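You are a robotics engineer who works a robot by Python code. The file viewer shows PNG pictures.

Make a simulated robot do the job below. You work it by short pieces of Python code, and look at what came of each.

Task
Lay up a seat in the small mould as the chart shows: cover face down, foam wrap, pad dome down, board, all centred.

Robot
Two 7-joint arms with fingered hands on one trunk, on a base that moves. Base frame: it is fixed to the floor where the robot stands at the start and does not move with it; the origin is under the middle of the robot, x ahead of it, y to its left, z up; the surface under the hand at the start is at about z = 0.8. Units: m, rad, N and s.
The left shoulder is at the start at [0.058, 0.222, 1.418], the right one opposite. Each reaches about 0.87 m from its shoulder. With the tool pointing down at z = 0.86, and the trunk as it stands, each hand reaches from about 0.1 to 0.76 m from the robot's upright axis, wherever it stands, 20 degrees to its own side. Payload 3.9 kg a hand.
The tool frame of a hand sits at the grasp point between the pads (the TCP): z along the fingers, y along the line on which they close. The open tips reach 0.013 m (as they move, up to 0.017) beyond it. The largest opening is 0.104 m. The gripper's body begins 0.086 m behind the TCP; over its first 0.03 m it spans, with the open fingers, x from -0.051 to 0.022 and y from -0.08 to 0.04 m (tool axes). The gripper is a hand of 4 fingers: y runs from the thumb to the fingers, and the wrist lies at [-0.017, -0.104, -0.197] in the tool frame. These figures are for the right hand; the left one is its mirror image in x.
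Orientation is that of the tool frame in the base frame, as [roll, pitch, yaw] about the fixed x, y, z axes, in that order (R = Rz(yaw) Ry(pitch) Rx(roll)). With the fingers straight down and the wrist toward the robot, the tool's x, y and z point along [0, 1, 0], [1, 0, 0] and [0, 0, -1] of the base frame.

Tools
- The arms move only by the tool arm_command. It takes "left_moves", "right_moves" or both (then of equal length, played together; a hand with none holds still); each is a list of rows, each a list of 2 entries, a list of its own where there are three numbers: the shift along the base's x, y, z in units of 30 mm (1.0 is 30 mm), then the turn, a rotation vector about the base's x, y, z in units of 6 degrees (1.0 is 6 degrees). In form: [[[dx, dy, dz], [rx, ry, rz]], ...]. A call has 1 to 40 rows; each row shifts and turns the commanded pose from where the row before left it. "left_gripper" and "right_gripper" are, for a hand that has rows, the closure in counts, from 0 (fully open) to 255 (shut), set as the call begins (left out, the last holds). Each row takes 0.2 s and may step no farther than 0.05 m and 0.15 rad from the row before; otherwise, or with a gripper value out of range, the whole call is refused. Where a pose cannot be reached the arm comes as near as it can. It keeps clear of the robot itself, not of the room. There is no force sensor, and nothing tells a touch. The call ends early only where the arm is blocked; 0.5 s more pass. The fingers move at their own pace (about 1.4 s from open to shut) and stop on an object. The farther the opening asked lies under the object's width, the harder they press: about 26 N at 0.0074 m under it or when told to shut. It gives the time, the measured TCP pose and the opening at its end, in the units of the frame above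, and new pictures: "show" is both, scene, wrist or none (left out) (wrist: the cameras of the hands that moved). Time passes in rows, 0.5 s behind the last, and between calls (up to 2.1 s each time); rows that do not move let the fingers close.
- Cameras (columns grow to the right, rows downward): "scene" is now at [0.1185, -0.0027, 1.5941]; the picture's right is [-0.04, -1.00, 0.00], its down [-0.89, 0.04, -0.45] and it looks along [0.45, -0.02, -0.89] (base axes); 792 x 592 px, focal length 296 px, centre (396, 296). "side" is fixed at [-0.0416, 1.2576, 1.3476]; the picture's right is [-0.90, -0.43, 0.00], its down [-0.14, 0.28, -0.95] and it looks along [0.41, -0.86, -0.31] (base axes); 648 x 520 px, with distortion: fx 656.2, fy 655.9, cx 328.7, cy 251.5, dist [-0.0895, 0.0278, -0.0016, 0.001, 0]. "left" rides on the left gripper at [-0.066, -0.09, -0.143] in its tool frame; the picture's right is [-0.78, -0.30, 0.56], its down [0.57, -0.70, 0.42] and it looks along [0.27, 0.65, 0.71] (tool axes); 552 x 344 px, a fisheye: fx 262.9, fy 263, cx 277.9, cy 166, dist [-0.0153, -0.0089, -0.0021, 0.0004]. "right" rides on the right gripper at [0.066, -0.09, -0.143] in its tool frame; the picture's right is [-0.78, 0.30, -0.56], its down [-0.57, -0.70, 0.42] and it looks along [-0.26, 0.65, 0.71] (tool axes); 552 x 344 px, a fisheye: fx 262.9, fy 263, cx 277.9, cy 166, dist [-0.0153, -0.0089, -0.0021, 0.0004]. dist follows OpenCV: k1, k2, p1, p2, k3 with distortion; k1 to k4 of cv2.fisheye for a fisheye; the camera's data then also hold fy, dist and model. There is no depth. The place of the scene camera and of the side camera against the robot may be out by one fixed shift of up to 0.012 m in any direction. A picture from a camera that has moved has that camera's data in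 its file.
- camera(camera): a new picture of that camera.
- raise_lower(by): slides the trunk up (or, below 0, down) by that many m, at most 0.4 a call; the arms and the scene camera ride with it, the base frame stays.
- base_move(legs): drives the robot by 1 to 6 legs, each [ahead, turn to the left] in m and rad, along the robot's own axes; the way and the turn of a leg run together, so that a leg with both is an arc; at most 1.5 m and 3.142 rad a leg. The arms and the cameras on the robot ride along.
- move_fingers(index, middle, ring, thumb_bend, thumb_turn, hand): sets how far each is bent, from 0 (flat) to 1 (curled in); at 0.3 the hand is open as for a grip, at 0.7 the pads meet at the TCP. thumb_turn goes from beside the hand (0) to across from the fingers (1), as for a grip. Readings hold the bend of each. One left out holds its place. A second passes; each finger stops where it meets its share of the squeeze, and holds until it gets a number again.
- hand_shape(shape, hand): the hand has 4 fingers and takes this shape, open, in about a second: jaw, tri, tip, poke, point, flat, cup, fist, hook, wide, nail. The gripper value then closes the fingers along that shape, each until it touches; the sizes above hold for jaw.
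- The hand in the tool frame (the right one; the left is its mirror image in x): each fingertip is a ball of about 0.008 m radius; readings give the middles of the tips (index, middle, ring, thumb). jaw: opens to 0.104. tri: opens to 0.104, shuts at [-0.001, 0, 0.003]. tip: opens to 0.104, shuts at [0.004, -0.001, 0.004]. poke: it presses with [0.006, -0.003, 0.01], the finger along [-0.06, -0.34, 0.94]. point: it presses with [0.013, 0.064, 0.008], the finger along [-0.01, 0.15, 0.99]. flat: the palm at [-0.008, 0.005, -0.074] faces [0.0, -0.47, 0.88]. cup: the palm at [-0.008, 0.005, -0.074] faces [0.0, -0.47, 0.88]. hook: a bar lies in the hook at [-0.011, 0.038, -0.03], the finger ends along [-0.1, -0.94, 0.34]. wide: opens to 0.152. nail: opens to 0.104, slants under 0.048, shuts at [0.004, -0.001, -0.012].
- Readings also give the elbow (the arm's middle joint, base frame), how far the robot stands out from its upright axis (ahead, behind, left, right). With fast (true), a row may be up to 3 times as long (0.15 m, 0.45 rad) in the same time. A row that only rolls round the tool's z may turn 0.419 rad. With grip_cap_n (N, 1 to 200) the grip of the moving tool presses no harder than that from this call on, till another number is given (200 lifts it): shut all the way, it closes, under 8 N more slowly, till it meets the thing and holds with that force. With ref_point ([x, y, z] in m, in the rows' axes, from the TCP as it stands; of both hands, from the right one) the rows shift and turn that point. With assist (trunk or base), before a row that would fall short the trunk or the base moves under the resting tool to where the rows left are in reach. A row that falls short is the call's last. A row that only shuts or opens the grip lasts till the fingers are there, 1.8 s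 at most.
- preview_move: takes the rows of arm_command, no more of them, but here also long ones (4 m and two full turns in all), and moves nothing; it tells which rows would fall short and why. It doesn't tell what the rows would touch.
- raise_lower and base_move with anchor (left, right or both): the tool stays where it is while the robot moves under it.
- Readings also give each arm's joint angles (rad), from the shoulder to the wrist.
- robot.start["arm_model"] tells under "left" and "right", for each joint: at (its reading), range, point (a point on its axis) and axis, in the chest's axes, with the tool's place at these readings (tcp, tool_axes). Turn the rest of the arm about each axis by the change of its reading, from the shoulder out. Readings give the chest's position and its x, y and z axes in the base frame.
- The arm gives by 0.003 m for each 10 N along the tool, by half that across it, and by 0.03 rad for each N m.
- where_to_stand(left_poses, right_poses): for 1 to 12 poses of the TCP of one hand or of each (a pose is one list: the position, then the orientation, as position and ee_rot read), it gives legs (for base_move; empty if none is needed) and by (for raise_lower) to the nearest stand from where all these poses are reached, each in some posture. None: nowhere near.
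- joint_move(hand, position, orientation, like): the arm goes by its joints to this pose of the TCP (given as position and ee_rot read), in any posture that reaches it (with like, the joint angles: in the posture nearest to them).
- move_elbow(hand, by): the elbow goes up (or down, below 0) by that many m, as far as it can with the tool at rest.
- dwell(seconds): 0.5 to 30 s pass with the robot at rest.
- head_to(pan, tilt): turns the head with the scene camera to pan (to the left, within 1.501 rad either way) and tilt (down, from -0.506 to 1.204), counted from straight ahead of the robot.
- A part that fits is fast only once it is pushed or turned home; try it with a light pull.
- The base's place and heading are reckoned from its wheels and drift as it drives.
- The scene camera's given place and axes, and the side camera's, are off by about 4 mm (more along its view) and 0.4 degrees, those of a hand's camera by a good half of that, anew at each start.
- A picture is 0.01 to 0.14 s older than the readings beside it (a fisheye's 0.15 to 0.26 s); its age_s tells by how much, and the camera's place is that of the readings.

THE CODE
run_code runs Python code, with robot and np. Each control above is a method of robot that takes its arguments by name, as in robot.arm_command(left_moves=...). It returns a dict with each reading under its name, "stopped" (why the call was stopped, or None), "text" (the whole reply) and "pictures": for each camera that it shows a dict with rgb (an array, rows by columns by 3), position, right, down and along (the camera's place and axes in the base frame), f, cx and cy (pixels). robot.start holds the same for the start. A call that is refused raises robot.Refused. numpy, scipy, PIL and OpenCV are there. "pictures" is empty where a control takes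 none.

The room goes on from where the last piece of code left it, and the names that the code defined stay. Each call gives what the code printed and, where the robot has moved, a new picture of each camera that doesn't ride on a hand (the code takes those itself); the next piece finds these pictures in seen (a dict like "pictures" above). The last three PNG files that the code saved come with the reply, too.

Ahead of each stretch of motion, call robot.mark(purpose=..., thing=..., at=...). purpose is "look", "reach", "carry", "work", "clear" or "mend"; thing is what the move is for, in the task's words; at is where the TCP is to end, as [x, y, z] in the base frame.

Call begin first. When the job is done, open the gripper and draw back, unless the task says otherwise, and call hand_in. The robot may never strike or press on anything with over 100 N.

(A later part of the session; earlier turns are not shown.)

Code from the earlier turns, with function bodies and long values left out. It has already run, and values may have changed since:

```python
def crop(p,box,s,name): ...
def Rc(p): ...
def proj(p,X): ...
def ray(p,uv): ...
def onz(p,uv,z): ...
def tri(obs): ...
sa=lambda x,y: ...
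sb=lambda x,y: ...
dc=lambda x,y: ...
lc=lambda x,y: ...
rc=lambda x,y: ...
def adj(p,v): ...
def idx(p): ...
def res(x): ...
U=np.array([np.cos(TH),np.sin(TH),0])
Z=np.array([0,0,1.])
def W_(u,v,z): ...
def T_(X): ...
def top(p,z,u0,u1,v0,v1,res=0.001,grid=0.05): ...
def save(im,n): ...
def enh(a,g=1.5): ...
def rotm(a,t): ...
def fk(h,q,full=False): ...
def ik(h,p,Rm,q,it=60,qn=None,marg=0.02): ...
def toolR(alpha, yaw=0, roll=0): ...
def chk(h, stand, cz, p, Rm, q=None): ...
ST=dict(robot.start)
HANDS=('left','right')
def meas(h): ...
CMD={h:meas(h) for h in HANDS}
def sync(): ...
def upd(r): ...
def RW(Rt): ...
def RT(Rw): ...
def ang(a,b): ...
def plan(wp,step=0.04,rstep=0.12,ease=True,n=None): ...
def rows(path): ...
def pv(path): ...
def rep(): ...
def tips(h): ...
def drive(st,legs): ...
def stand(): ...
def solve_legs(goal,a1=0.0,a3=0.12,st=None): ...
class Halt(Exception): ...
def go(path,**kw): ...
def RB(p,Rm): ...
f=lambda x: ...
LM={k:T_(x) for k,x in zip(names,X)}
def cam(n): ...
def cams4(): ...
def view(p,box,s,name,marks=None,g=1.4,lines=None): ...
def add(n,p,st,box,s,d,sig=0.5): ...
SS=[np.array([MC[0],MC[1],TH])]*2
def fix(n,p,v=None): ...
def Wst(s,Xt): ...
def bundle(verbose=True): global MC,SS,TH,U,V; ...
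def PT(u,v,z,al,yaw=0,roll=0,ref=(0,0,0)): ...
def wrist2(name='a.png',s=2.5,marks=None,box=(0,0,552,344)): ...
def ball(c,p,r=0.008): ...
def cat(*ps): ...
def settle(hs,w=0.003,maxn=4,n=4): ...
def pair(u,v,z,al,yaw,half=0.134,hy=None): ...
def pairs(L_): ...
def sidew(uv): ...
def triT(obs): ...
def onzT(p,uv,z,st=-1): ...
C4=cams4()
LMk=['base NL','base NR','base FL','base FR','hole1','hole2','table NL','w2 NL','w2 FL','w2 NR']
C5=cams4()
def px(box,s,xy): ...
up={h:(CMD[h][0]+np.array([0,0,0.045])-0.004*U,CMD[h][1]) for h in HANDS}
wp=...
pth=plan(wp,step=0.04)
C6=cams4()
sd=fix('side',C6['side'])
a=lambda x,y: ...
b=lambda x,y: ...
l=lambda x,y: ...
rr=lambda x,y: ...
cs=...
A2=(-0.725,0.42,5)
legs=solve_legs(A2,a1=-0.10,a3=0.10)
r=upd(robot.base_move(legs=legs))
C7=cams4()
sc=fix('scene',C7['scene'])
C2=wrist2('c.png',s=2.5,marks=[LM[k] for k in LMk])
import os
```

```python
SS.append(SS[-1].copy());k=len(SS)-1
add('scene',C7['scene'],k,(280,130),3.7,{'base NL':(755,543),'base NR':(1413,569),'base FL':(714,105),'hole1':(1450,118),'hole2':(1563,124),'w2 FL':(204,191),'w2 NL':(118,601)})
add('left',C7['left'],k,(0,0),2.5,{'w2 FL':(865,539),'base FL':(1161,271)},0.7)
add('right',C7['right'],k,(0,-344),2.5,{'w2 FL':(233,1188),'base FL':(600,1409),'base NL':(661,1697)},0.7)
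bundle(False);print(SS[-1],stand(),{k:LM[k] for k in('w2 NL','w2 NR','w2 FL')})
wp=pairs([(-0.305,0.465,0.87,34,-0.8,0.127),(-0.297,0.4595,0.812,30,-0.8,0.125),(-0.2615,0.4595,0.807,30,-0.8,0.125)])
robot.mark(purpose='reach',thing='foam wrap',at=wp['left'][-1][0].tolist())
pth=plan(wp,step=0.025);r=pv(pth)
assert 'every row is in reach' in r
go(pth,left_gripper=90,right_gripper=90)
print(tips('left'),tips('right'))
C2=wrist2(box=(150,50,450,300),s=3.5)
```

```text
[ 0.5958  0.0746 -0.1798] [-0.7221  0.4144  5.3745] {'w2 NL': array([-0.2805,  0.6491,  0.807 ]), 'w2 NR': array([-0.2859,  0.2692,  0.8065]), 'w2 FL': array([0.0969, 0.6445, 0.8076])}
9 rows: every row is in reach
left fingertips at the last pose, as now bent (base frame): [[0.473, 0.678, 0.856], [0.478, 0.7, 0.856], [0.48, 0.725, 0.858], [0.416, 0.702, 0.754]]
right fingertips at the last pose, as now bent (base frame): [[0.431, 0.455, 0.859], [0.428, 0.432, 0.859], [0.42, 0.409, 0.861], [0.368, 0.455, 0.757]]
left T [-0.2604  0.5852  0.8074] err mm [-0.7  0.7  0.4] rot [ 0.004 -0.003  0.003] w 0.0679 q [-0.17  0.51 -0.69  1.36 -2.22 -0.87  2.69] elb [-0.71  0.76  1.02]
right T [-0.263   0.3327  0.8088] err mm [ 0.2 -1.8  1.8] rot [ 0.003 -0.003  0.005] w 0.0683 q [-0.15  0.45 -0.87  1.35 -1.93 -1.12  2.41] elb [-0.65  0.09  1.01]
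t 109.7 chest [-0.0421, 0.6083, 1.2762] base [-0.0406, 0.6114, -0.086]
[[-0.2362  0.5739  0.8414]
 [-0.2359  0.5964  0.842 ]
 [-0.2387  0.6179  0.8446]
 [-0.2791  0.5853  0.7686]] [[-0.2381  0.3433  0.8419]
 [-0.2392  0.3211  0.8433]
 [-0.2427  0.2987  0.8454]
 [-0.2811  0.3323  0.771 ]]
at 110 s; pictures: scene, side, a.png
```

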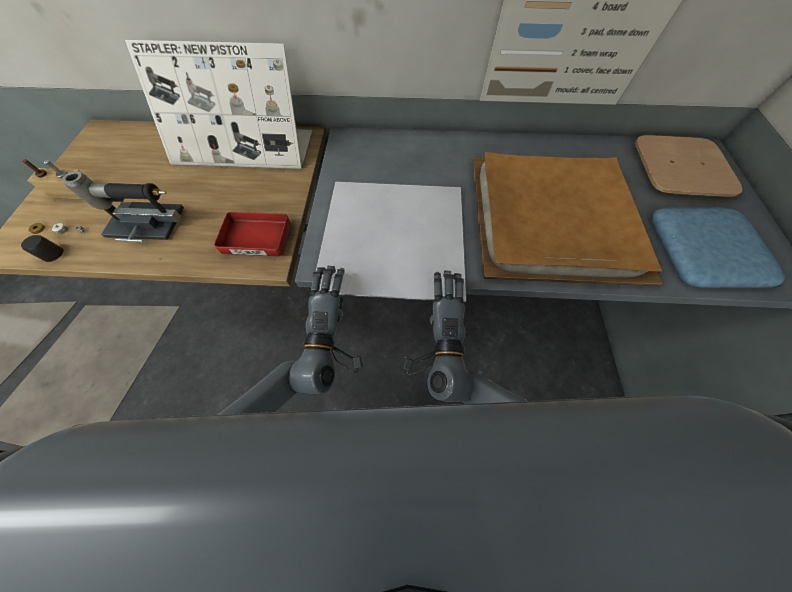

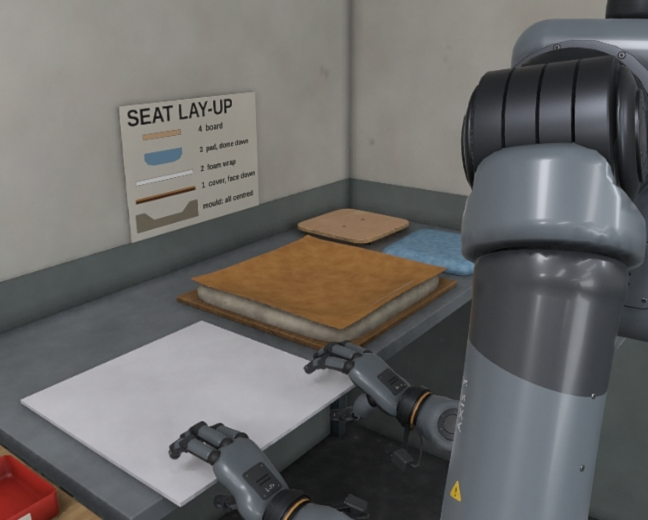

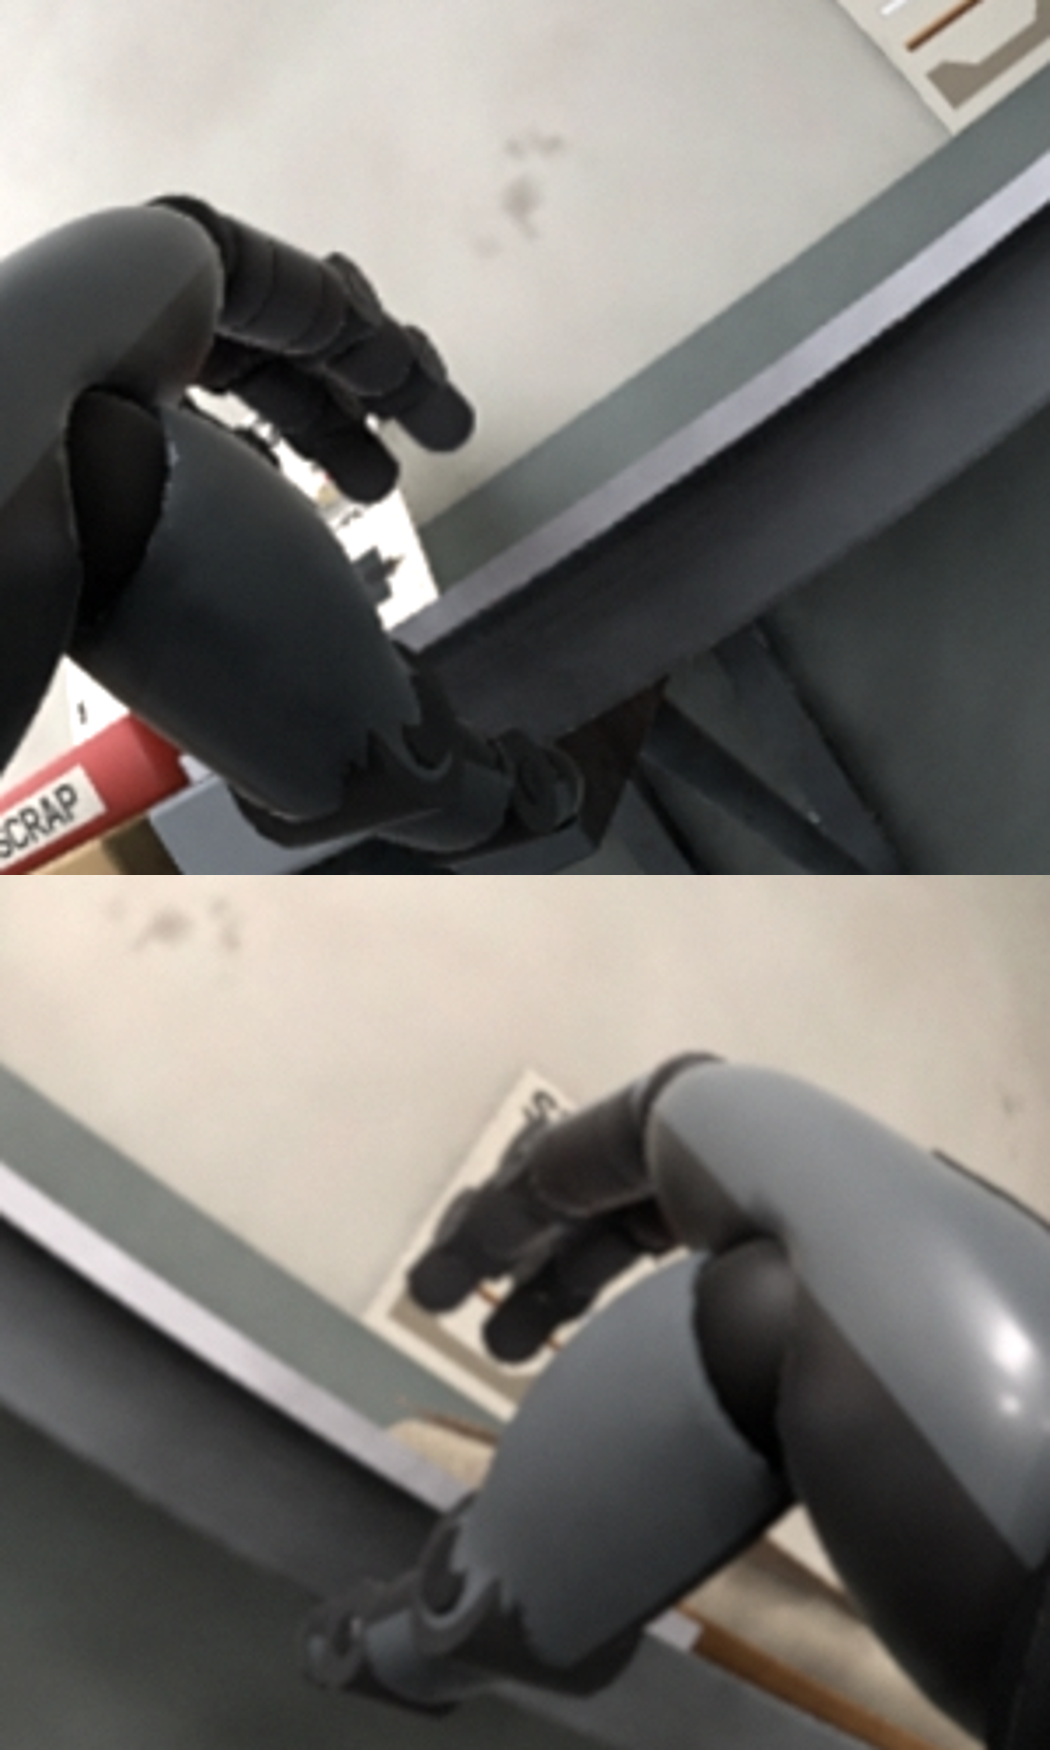

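```python
wp=pairs([(-0.2615,0.4595,0.809,30,-0.8,0.125)])
robot.mark(purpose='reach',thing='foam wrap',at=wp['left'][-1][0].tolist())
go({h:wp[h]*10 for h in HANDS},left_gripper=255,right_gripper=255)
settle(HANDS,w=0.008,n=3)
print(tips('left'),tips('right'))
C2=wrist2(box=(150,50,450,300),s=3.5)
```

```text
left T [-0.2603  0.5836  0.8091] err mm [-0.6 -0.9  0.1] rot [ 0.003 -0.003 -0.   ] w 0.0003 q [-0.17  0.51 -0.69  1.37 -2.22 -0.87  2.68] elb [-0.71  0.76  1.01]
right T [-0.2629  0.333   0.8122] err mm [ 0.4 -1.5  3.2] rot [ 0.002 -0.003  0.005] w 0.0001 q [-0.15  0.46 -0.87  1.36 -1.93 -1.12  2.41] elb [-0.65  0.09  1.  ]
t 112.1 chest [-0.0423, 0.6082, 1.2763] base [-0.0406, 0.6114, -0.086]
[[-0.2526  0.5764  0.8128]
 [-0.2511  0.5942  0.8136]
 [-0.2556  0.6134  0.814 ]
 [-0.2651  0.5842  0.7945]] [[-0.2551  0.3404  0.8158]
 [-0.2556  0.3221  0.8137]
 [-0.2591  0.303   0.8179]
 [-0.2668  0.333   0.7971]]
at 112 s; pictures: scene, side, a.png
```

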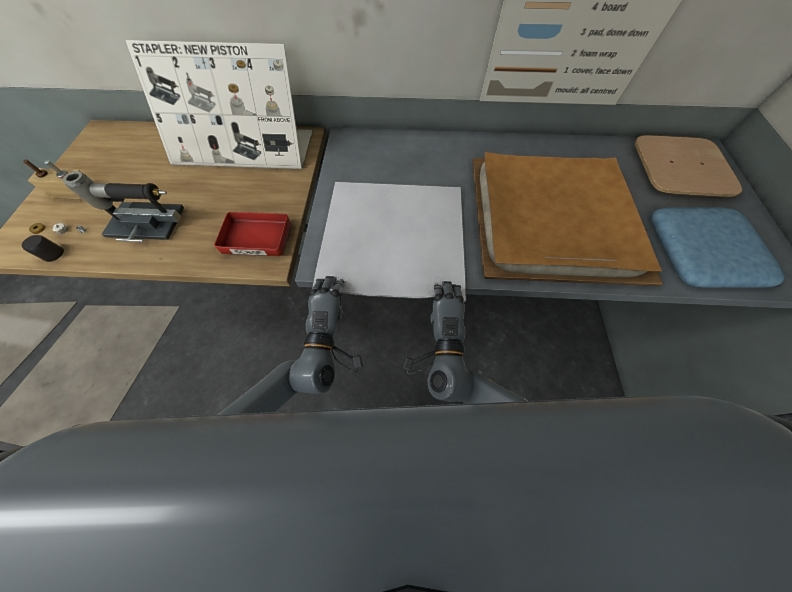

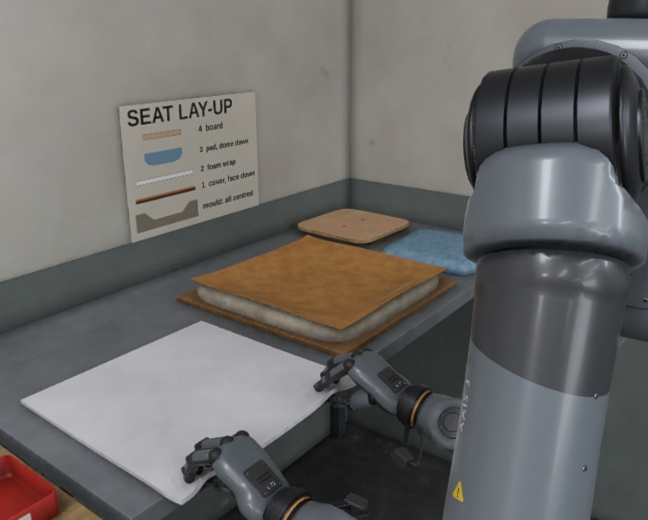

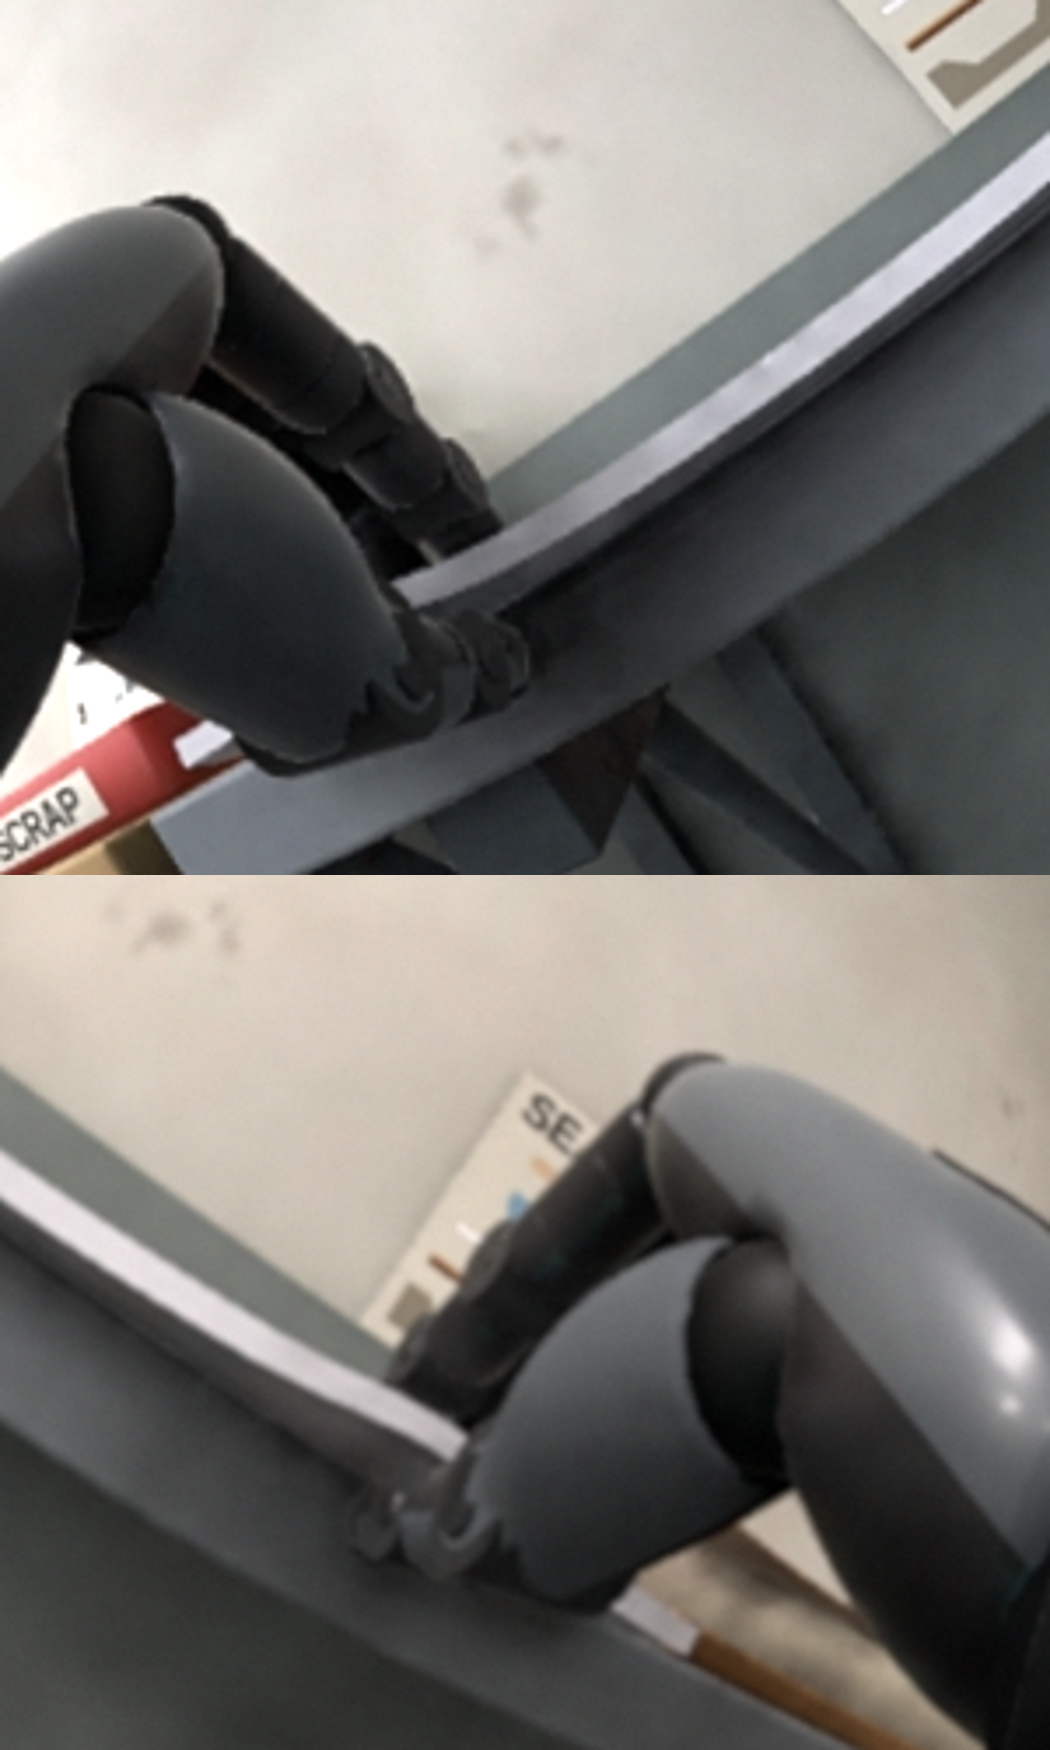

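```python
wp=pairs([(-0.258,0.4595,0.86,33,-0.8,0.125),(-0.215,0.4595,1.0,36,0,0.125),(-0.19,0.4595,1.16,36,3,0.125)])
robot.mark(purpose='carry',thing='foam wrap',at=wp['left'][-1][0].tolist())
pth=plan(wp,step=0.03);r=pv(pth)
assert 'every row is in reach' in r
go(pth)
C2=wrist2(s=2)
```

```text
14 rows: every row is in reach
left fingertips at the last pose, as now bent (base frame): [[0.513, 0.677, 1.162], [0.514, 0.695, 1.161], [0.512, 0.714, 1.161], [0.501, 0.685, 1.146]]
right fingertips at the last pose, as now bent (base frame): [[0.484, 0.441, 1.164], [0.482, 0.423, 1.163], [0.474, 0.405, 1.163], [0.47, 0.435, 1.148]]
left T [-0.1994  0.5855  1.161 ] err mm [-2.9  1.2  1. ] rot [ 0.004  0.    -0.004] w 0.0 q [-0.04  0.35 -0.54  2.35 -0.72 -0.84  0.84] elb [-0.67  0.73  1.  ]
right T [-0.184   0.3332  1.1617] err mm [-0.6 -1.5  1.7] rot [-0.     0.001 -0.001] w 0.0001 q [-0.02  0.39 -0.6   2.35 -0.83 -0.95  0.94] elb [-0.6  0.1  1. ]
t 115.9 chest [-0.0418, 0.6083, 1.2761] base [-0.0406, 0.6114, -0.086]
at 116 s; pictures: scene, side, a.png
```

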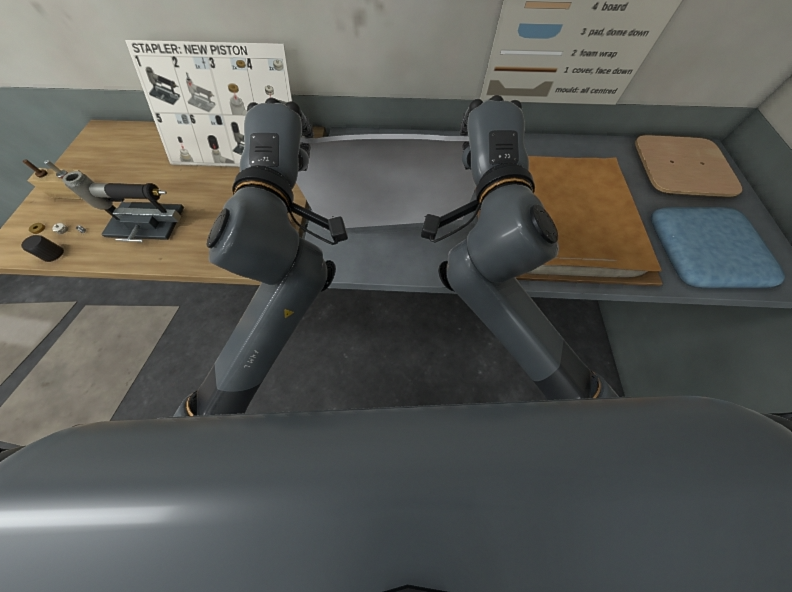

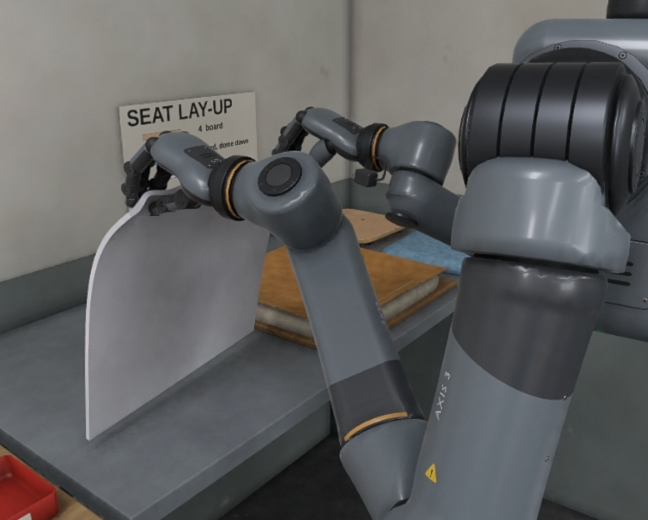

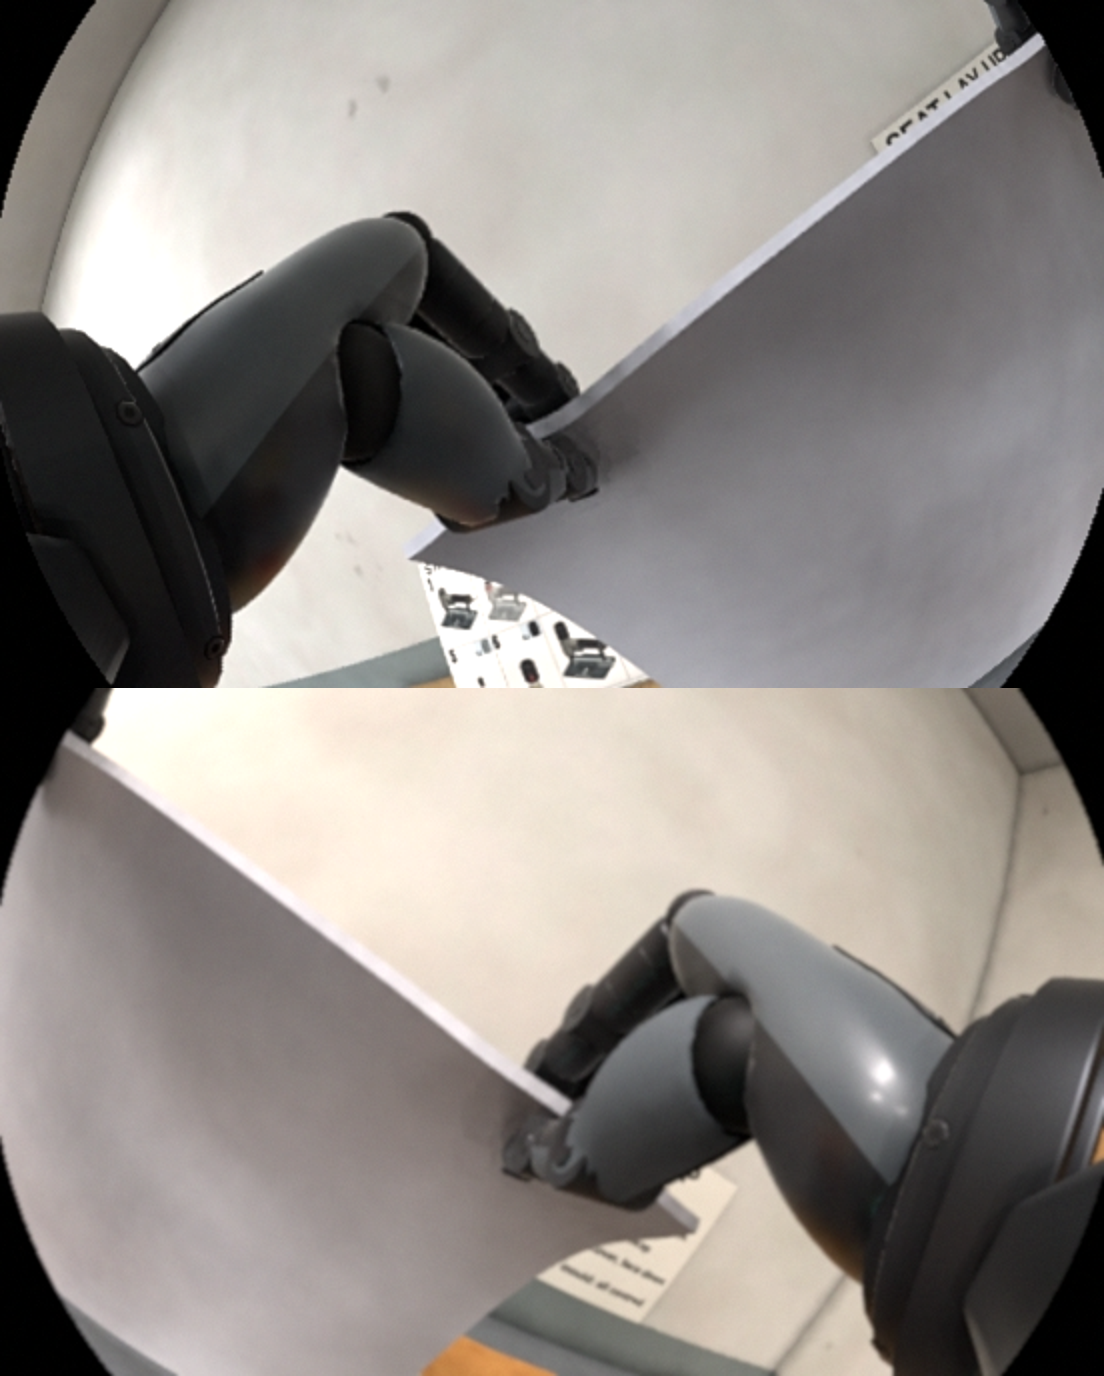

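```python
sc=fix('scene',seen['scene']);sd=fix('side',seen['side'])
for z in(0.82,0.83,0.84):print(z,onzT(sd,(87.5,439),z,0),onzT(sd,(254,331),z,0),onzT(sc,(385,226),z))
wp=pairs([(-0.19,0.455,1.225,36,5,0.125)])
robot.mark(purpose='carry',thing='foam wrap',at=W_(0.13,0.125,1.22).tolist())
pth=plan(wp,step=0.03);r=pv(pth)
assert 'every row is in reach' in r
B2=(-0.635,0.02,-1)
legs=solve_legs(B2,a1=0.0,a3=0.22);print(legs)
def sweep(legs,ptsR,st=None):
    st=stand() if st is None else st;out=[]
    for d,t in legs:
        for f in np.linspace(0,1,30):
            s=drive(st,[(d*f,t*f)]);out+=[s[:2]+rotm(Z,np.radians(s[2]))[:2,:2]@np.array(p) for p in ptsR]
        st=drive(st,[(d,t)])
    out=np.array(out);return out.min(0),out.max(0)
lo,hi=sweep(legs,[(0.62,0.2),(0.62,-0.2),(-0.25,0.25),(-0.25,-0.25),(0.1,-0.42),(0.1,0.42)]);print(lo,hi)
assert lo[1]>-0.54 and lo[0]>-1.35
go(pth)
r=upd(robot.base_move(legs=legs));sync();print(stand());rep()
C8=cams4();sc=fix('scene',C8['scene'])
view(sc,(60,150,700,380),2.8,'a.png',[LM[k] for k in LMk[:7]],g=1.5);
```

```text
0.82 [-0.0944  0.6505  0.82  ] [-0.0435  0.2594  0.82  ] [-0.0777  0.4785  0.82  ]
0.83 [-0.108   0.6582  0.83  ] [-0.0581  0.2746  0.83  ] [-0.086   0.4776  0.83  ]
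0.84 [-0.1216  0.6659  0.84  ] [-0.0726  0.2898  0.84  ] [-0.0943  0.4768  0.84  ]
4 rows: every row is in reach
left fingertips at the last pose, as now bent (base frame): [[0.507, 0.673, 1.226], [0.508, 0.691, 1.226], [0.504, 0.71, 1.226], [0.497, 0.682, 1.212]]
right fingertips at the last pose, as now bent (base frame): [[0.486, 0.436, 1.228], [0.486, 0.418, 1.228], [0.478, 0.401, 1.227], [0.474, 0.43, 1.213]]
[[0.0, -1.8180428146883207], [0.24870056838573998, 0.0], [0.22, 1.706786082370475]]
[-1.1905 -0.5529] [-0.0088  0.8419]
Traceback (most recent call last):
  File "code45", line 18, in <module>
    assert lo[1]>-0.54 and lo[0]>-1.35
           ^^^^^^^^^^^^^^^^^^^^^^^^^^^
AssertionError
at 116 s; pictures: scene, side
```

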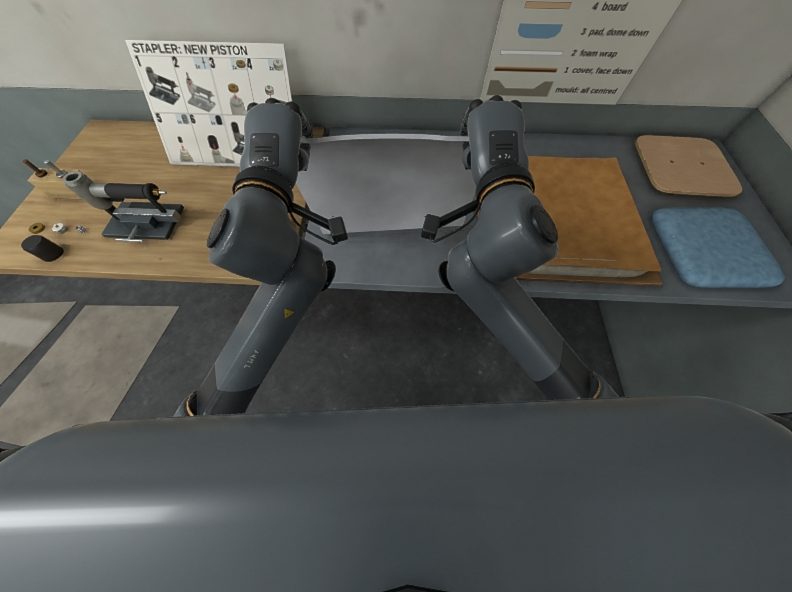

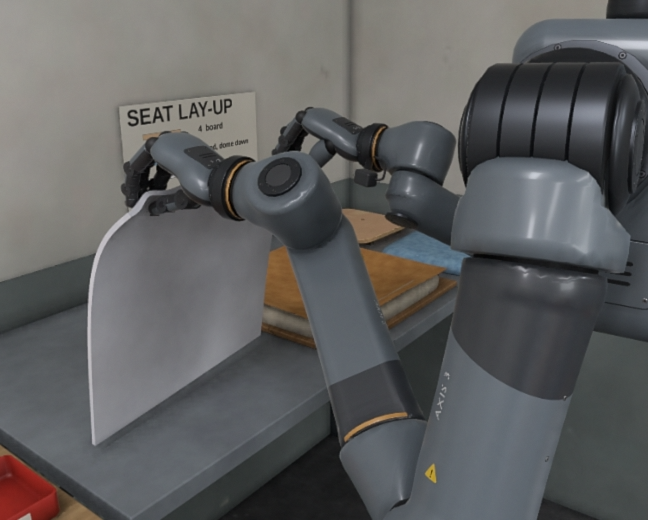

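```python
legs=solve_legs(B2,a1=0.0,a3=0.29);print(legs)
lo,hi=sweep(legs,[(0.62,0.2),(0.62,-0.2),(-0.25,0.25),(-0.25,-0.25),(0.1,-0.42),(0.1,0.42)]);print(lo,hi)
assert lo[1]>-0.54 and lo[0]>-1.35
robot.mark(purpose='carry',thing='foam wrap',at=W_(0.13,0.125,1.22).tolist())
go(pth)
r=upd(robot.base_move(legs=legs));sync();print(stand());rep()
C8=cams4();sc=fix('scene',C8['scene'])
view(sc,(60,150,700,380),2.8,'a.png',[LM[k] for k in LMk[:7]],g=1.5);
```

```text
[[0.0, -1.9656644232244256], [0.20064778237102554, 0.0], [0.29, 1.8544076909065794]]
[-1.2173 -0.5387] [-0.0108  0.8419]
left T [-0.2014  0.578   1.2248] err mm [-0.5 -1.5 -0.2] rot [-0.001  0.001 -0.001] w 0.0 q [ 0.15  0.31 -0.55  2.42 -0.62 -1.1   0.71] elb [-0.61  0.72  1.  ]
right T [-0.177   0.3292  1.2264] err mm [ 2.1 -1.3  1.4] rot [ 0.001 -0.    -0.001] w 0.0001 q [ 0.17  0.4  -0.53  2.44 -0.58 -1.12  0.77] elb [-0.55  0.11  1.01]
t 117.9 chest [-0.0419, 0.6082, 1.276] base [-0.0406, 0.6114, -0.086]
[-0.6151  0.0251  1.2492]
left T [-0.0874  0.1555  1.226 ] err mm [0. 0. 0.] rot [0. 0. 0.] w 0.0 q [ 0.15  0.31 -0.55  2.42 -0.62 -1.1   0.71] elb [-0.48  0.32  1.  ]
right T [-0.0791 -0.0943  1.2272] err mm [0. 0. 0.] rot [0. 0. 0.] w 0.0001 q [ 0.16  0.4  -0.52  2.44 -0.58 -1.1   0.77] elb [-0.46 -0.3   1.01]
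t 129.1 chest [-0.0066, 0.2071, 1.2756] base [-0.0049, 0.2093, -0.158]
at 130 s; pictures: scene, side, a.png
```

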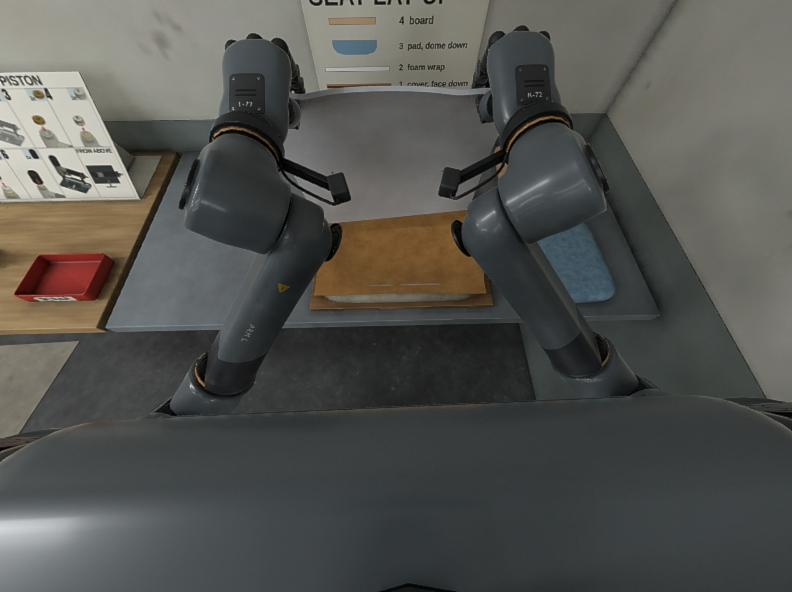

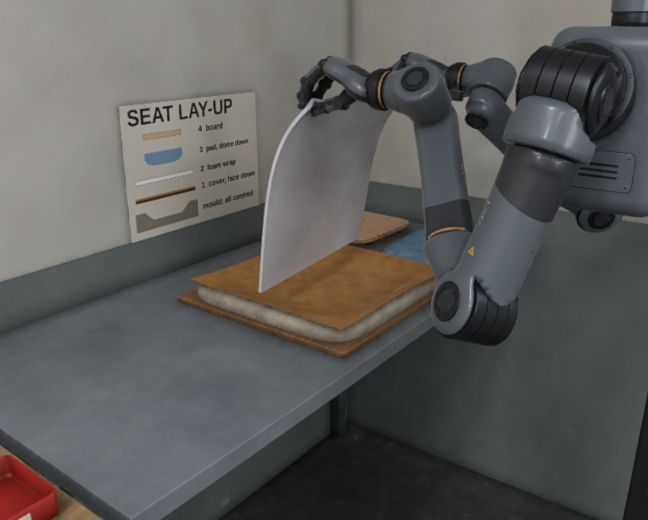

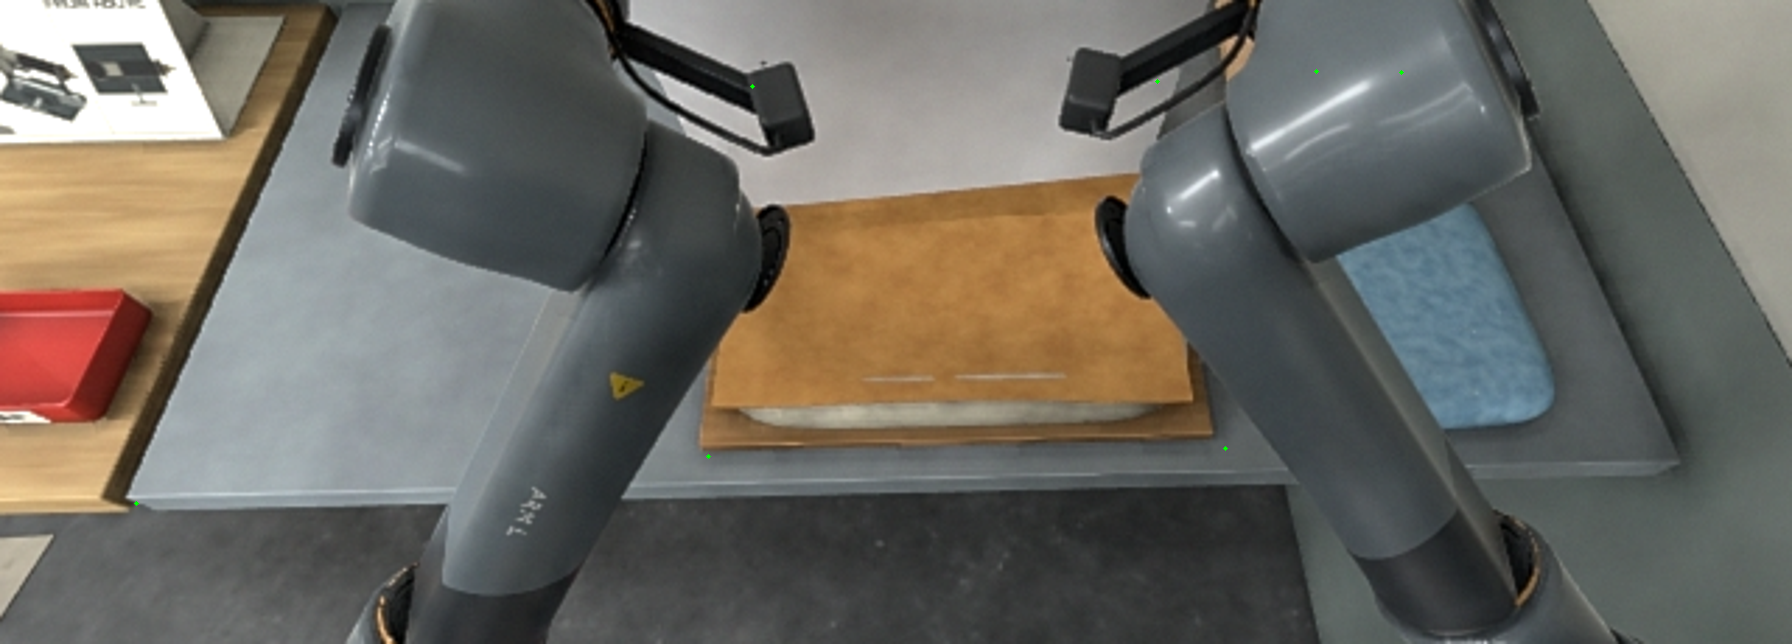

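```python
SS.append(SS[-1].copy());k=len(SS)-1
LM['table NR']=np.array([-0.2474,-0.61,0.8])
add('scene',C8['scene'],k,(60,150),2.8,{'base NL':(701,446),'base NR':(1213,434),'table NL':(127,497),'table NR':(1680,461)},0.6)
add('scene',C4['scene'],2,(90,170),3.2,{'table NR':(1712,278)},0.7)
add('scene',C5['scene'],3,(60,190),3,{'table NR':(1796,404),'table NL':(53,552)},0.7)
add('side',C6['side'],0,(160,160),4.5,{'table NR':(1677,380)},0.7)
bundle(False);print(SS[-1],stand(),LM['table NR']);rep()
sc=fix('scene',C8['scene']);sd=fix('side',C8['side'])
for z in(0.88,0.89,0.90):print(z,onzT(sd,(260,291.5),z,0),onzT(sd,(361,237),z,0),[onzT(sc,px((60,150),2.8,p_),z)[:2] for p_ in[(790,204),(960,190),(1135,174)]])
view(sd,(220,60,460,340),4,'b.png',g=1.4);
C2=wrist2('c.png',s=2)
```

```text
[ 0.609   0.0826 -0.172 ] [-0.6265  0.0198  0.8011] [-0.2482 -0.6188  0.799 ]
left T [-0.0978  0.146   1.226 ] err mm [0. 0. 0.] rot [0. 0. 0.] w 0.0 q [ 0.15  0.31 -0.55  2.42 -0.62 -1.1   0.71] elb [-0.49  0.31  1.  ]
right T [-0.0914 -0.1039  1.2272] err mm [0. 0. 0.] rot [0. 0. 0.] w 0.0001 q [ 0.16  0.4  -0.52  2.44 -0.58 -1.1   0.77] elb [-0.48 -0.3   1.01]
t 129.1 chest [-0.0066, 0.2071, 1.2756] base [-0.0049, 0.2093, -0.158]
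0.88 [-0.0235  0.2176  0.88  ] [ 0.0153 -0.1786  0.88  ] [array([-0.0168,  0.1426]), array([-0.0047, -0.0084]), array([ 0.0098, -0.1671])]
0.89 [-0.0403  0.2356  0.89  ] [-0.0024 -0.1521  0.89  ] [array([-0.0254,  0.1405]), array([-0.0136, -0.0079]), array([ 0.0007, -0.1638])]
0.9 [-0.0572  0.2536  0.9   ] [-0.0201 -0.1256  0.9   ] [array([-0.0341,  0.1383]), array([-0.0224, -0.0074]), array([-0.0084, -0.1606])]
at 130 s; pictures: b.png, c.png
```

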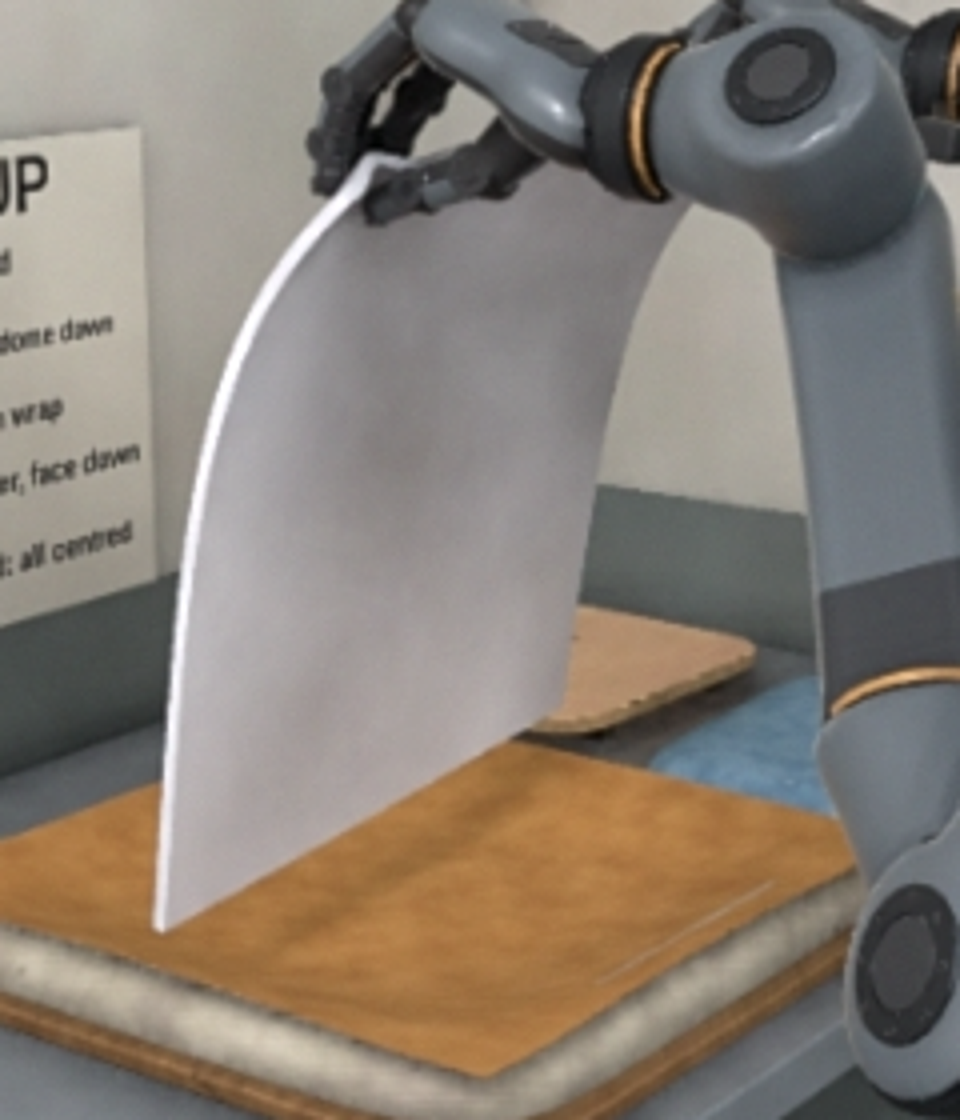

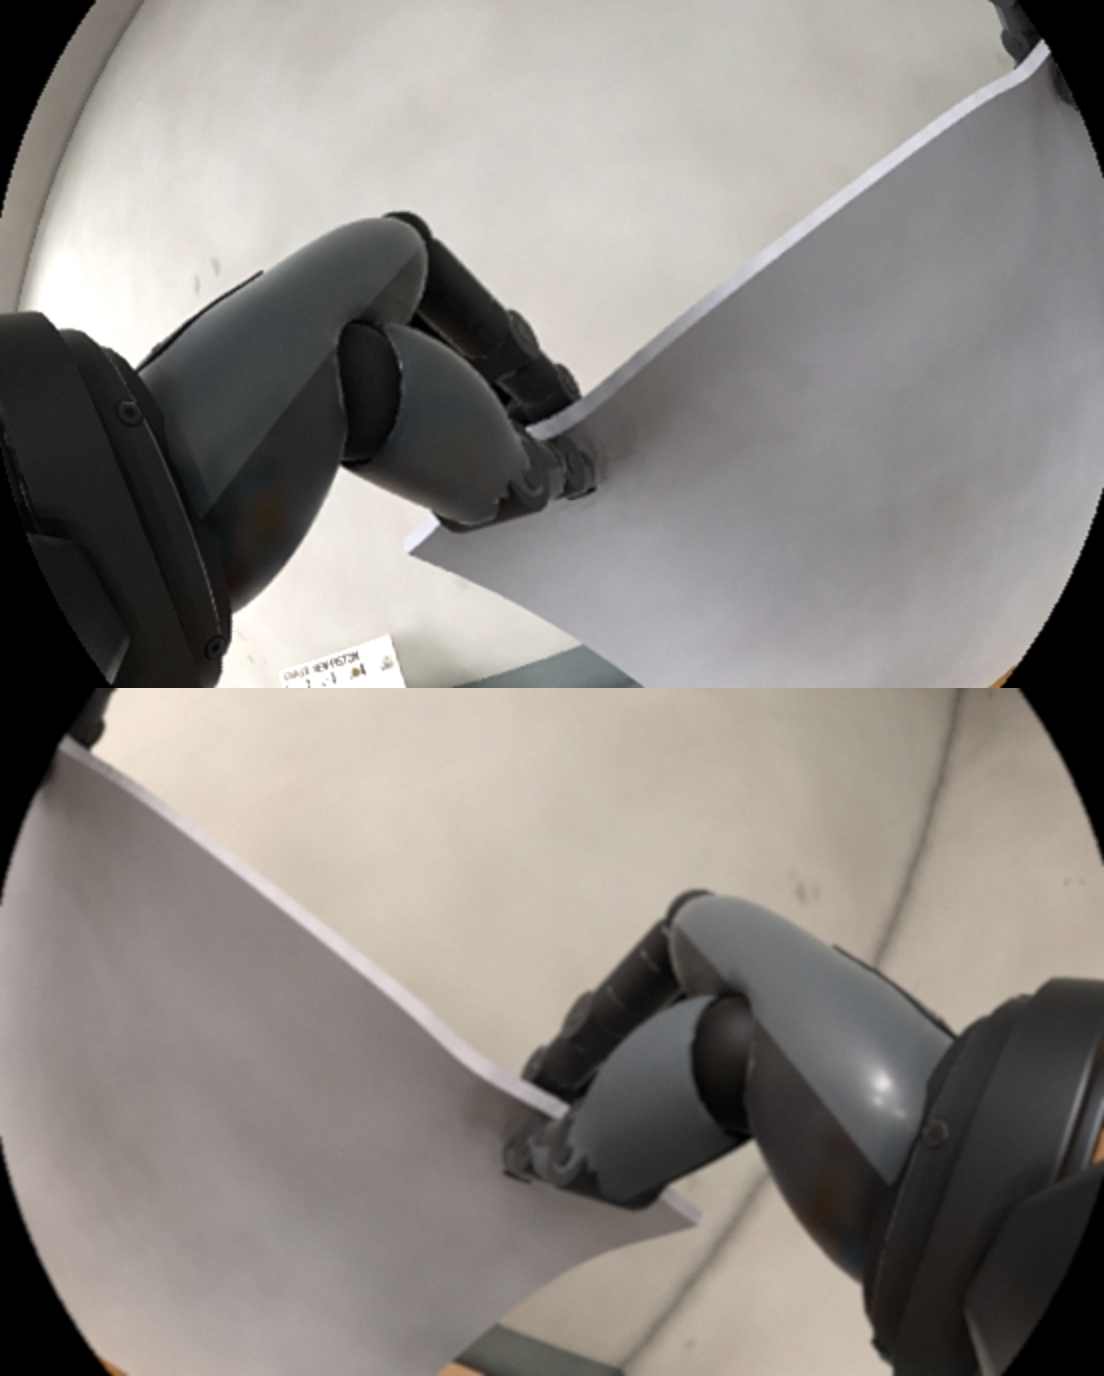

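```python
wp=pairs([(0.07,0.003,1.222,36,-1.5,0.1255,0),(0.122,-0.002,1.213,36,-2,0.1255,0),(0.126,-0.002,1.182,36,-2,0.1255,0)])
robot.mark(purpose='carry',thing='foam wrap',at=wp['left'][-1][0].tolist())
pth=plan(wp,step=0.018);r=pv(pth)
assert 'every row is in reach' in r
go(pth)
C8=cams4();sc=fix('scene',C8['scene']);sd=fix('side',C8['side'])
view(sc,(270,120,520,330),5,'a.png',g=1.5);view(sd,(140,60,460,370),4,'b.png',g=1.4);
C2=wrist2('c.png',s=2)
```

```text
16 rows: every row is in reach
left fingertips at the last pose, as now bent (base frame): [[0.765, 0.173, 1.182], [0.767, 0.191, 1.182], [0.765, 0.21, 1.182], [0.756, 0.183, 1.169]]
right fingertips at the last pose, as now bent (base frame): [[0.714, -0.06, 1.182], [0.712, -0.077, 1.181], [0.703, -0.094, 1.181], [0.702, -0.065, 1.168]]
left T [0.1325 0.1237 1.1816] err mm [ 2.1  0.3 -0.4] rot [-0.     0.002  0.003] w 0.0 q [ 0.6   0.21 -0.4   1.53 -0.61 -0.69  0.96] elb [-0.36  0.27  1.06]
right T [ 0.121  -0.1292  1.1809] err mm [-0.6 -1.8 -1.1] rot [0.004 0.002 0.   ] w 0.0001 q [ 0.52  0.32 -0.34  1.66 -0.5  -0.68  0.9 ] elb [-0.38 -0.27  1.05]
t 133.3 chest [-0.0071, 0.2066, 1.276] base [-0.0049, 0.2093, -0.157]
at 134 s; pictures: scene, side, a.png, b.png, c.png
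```

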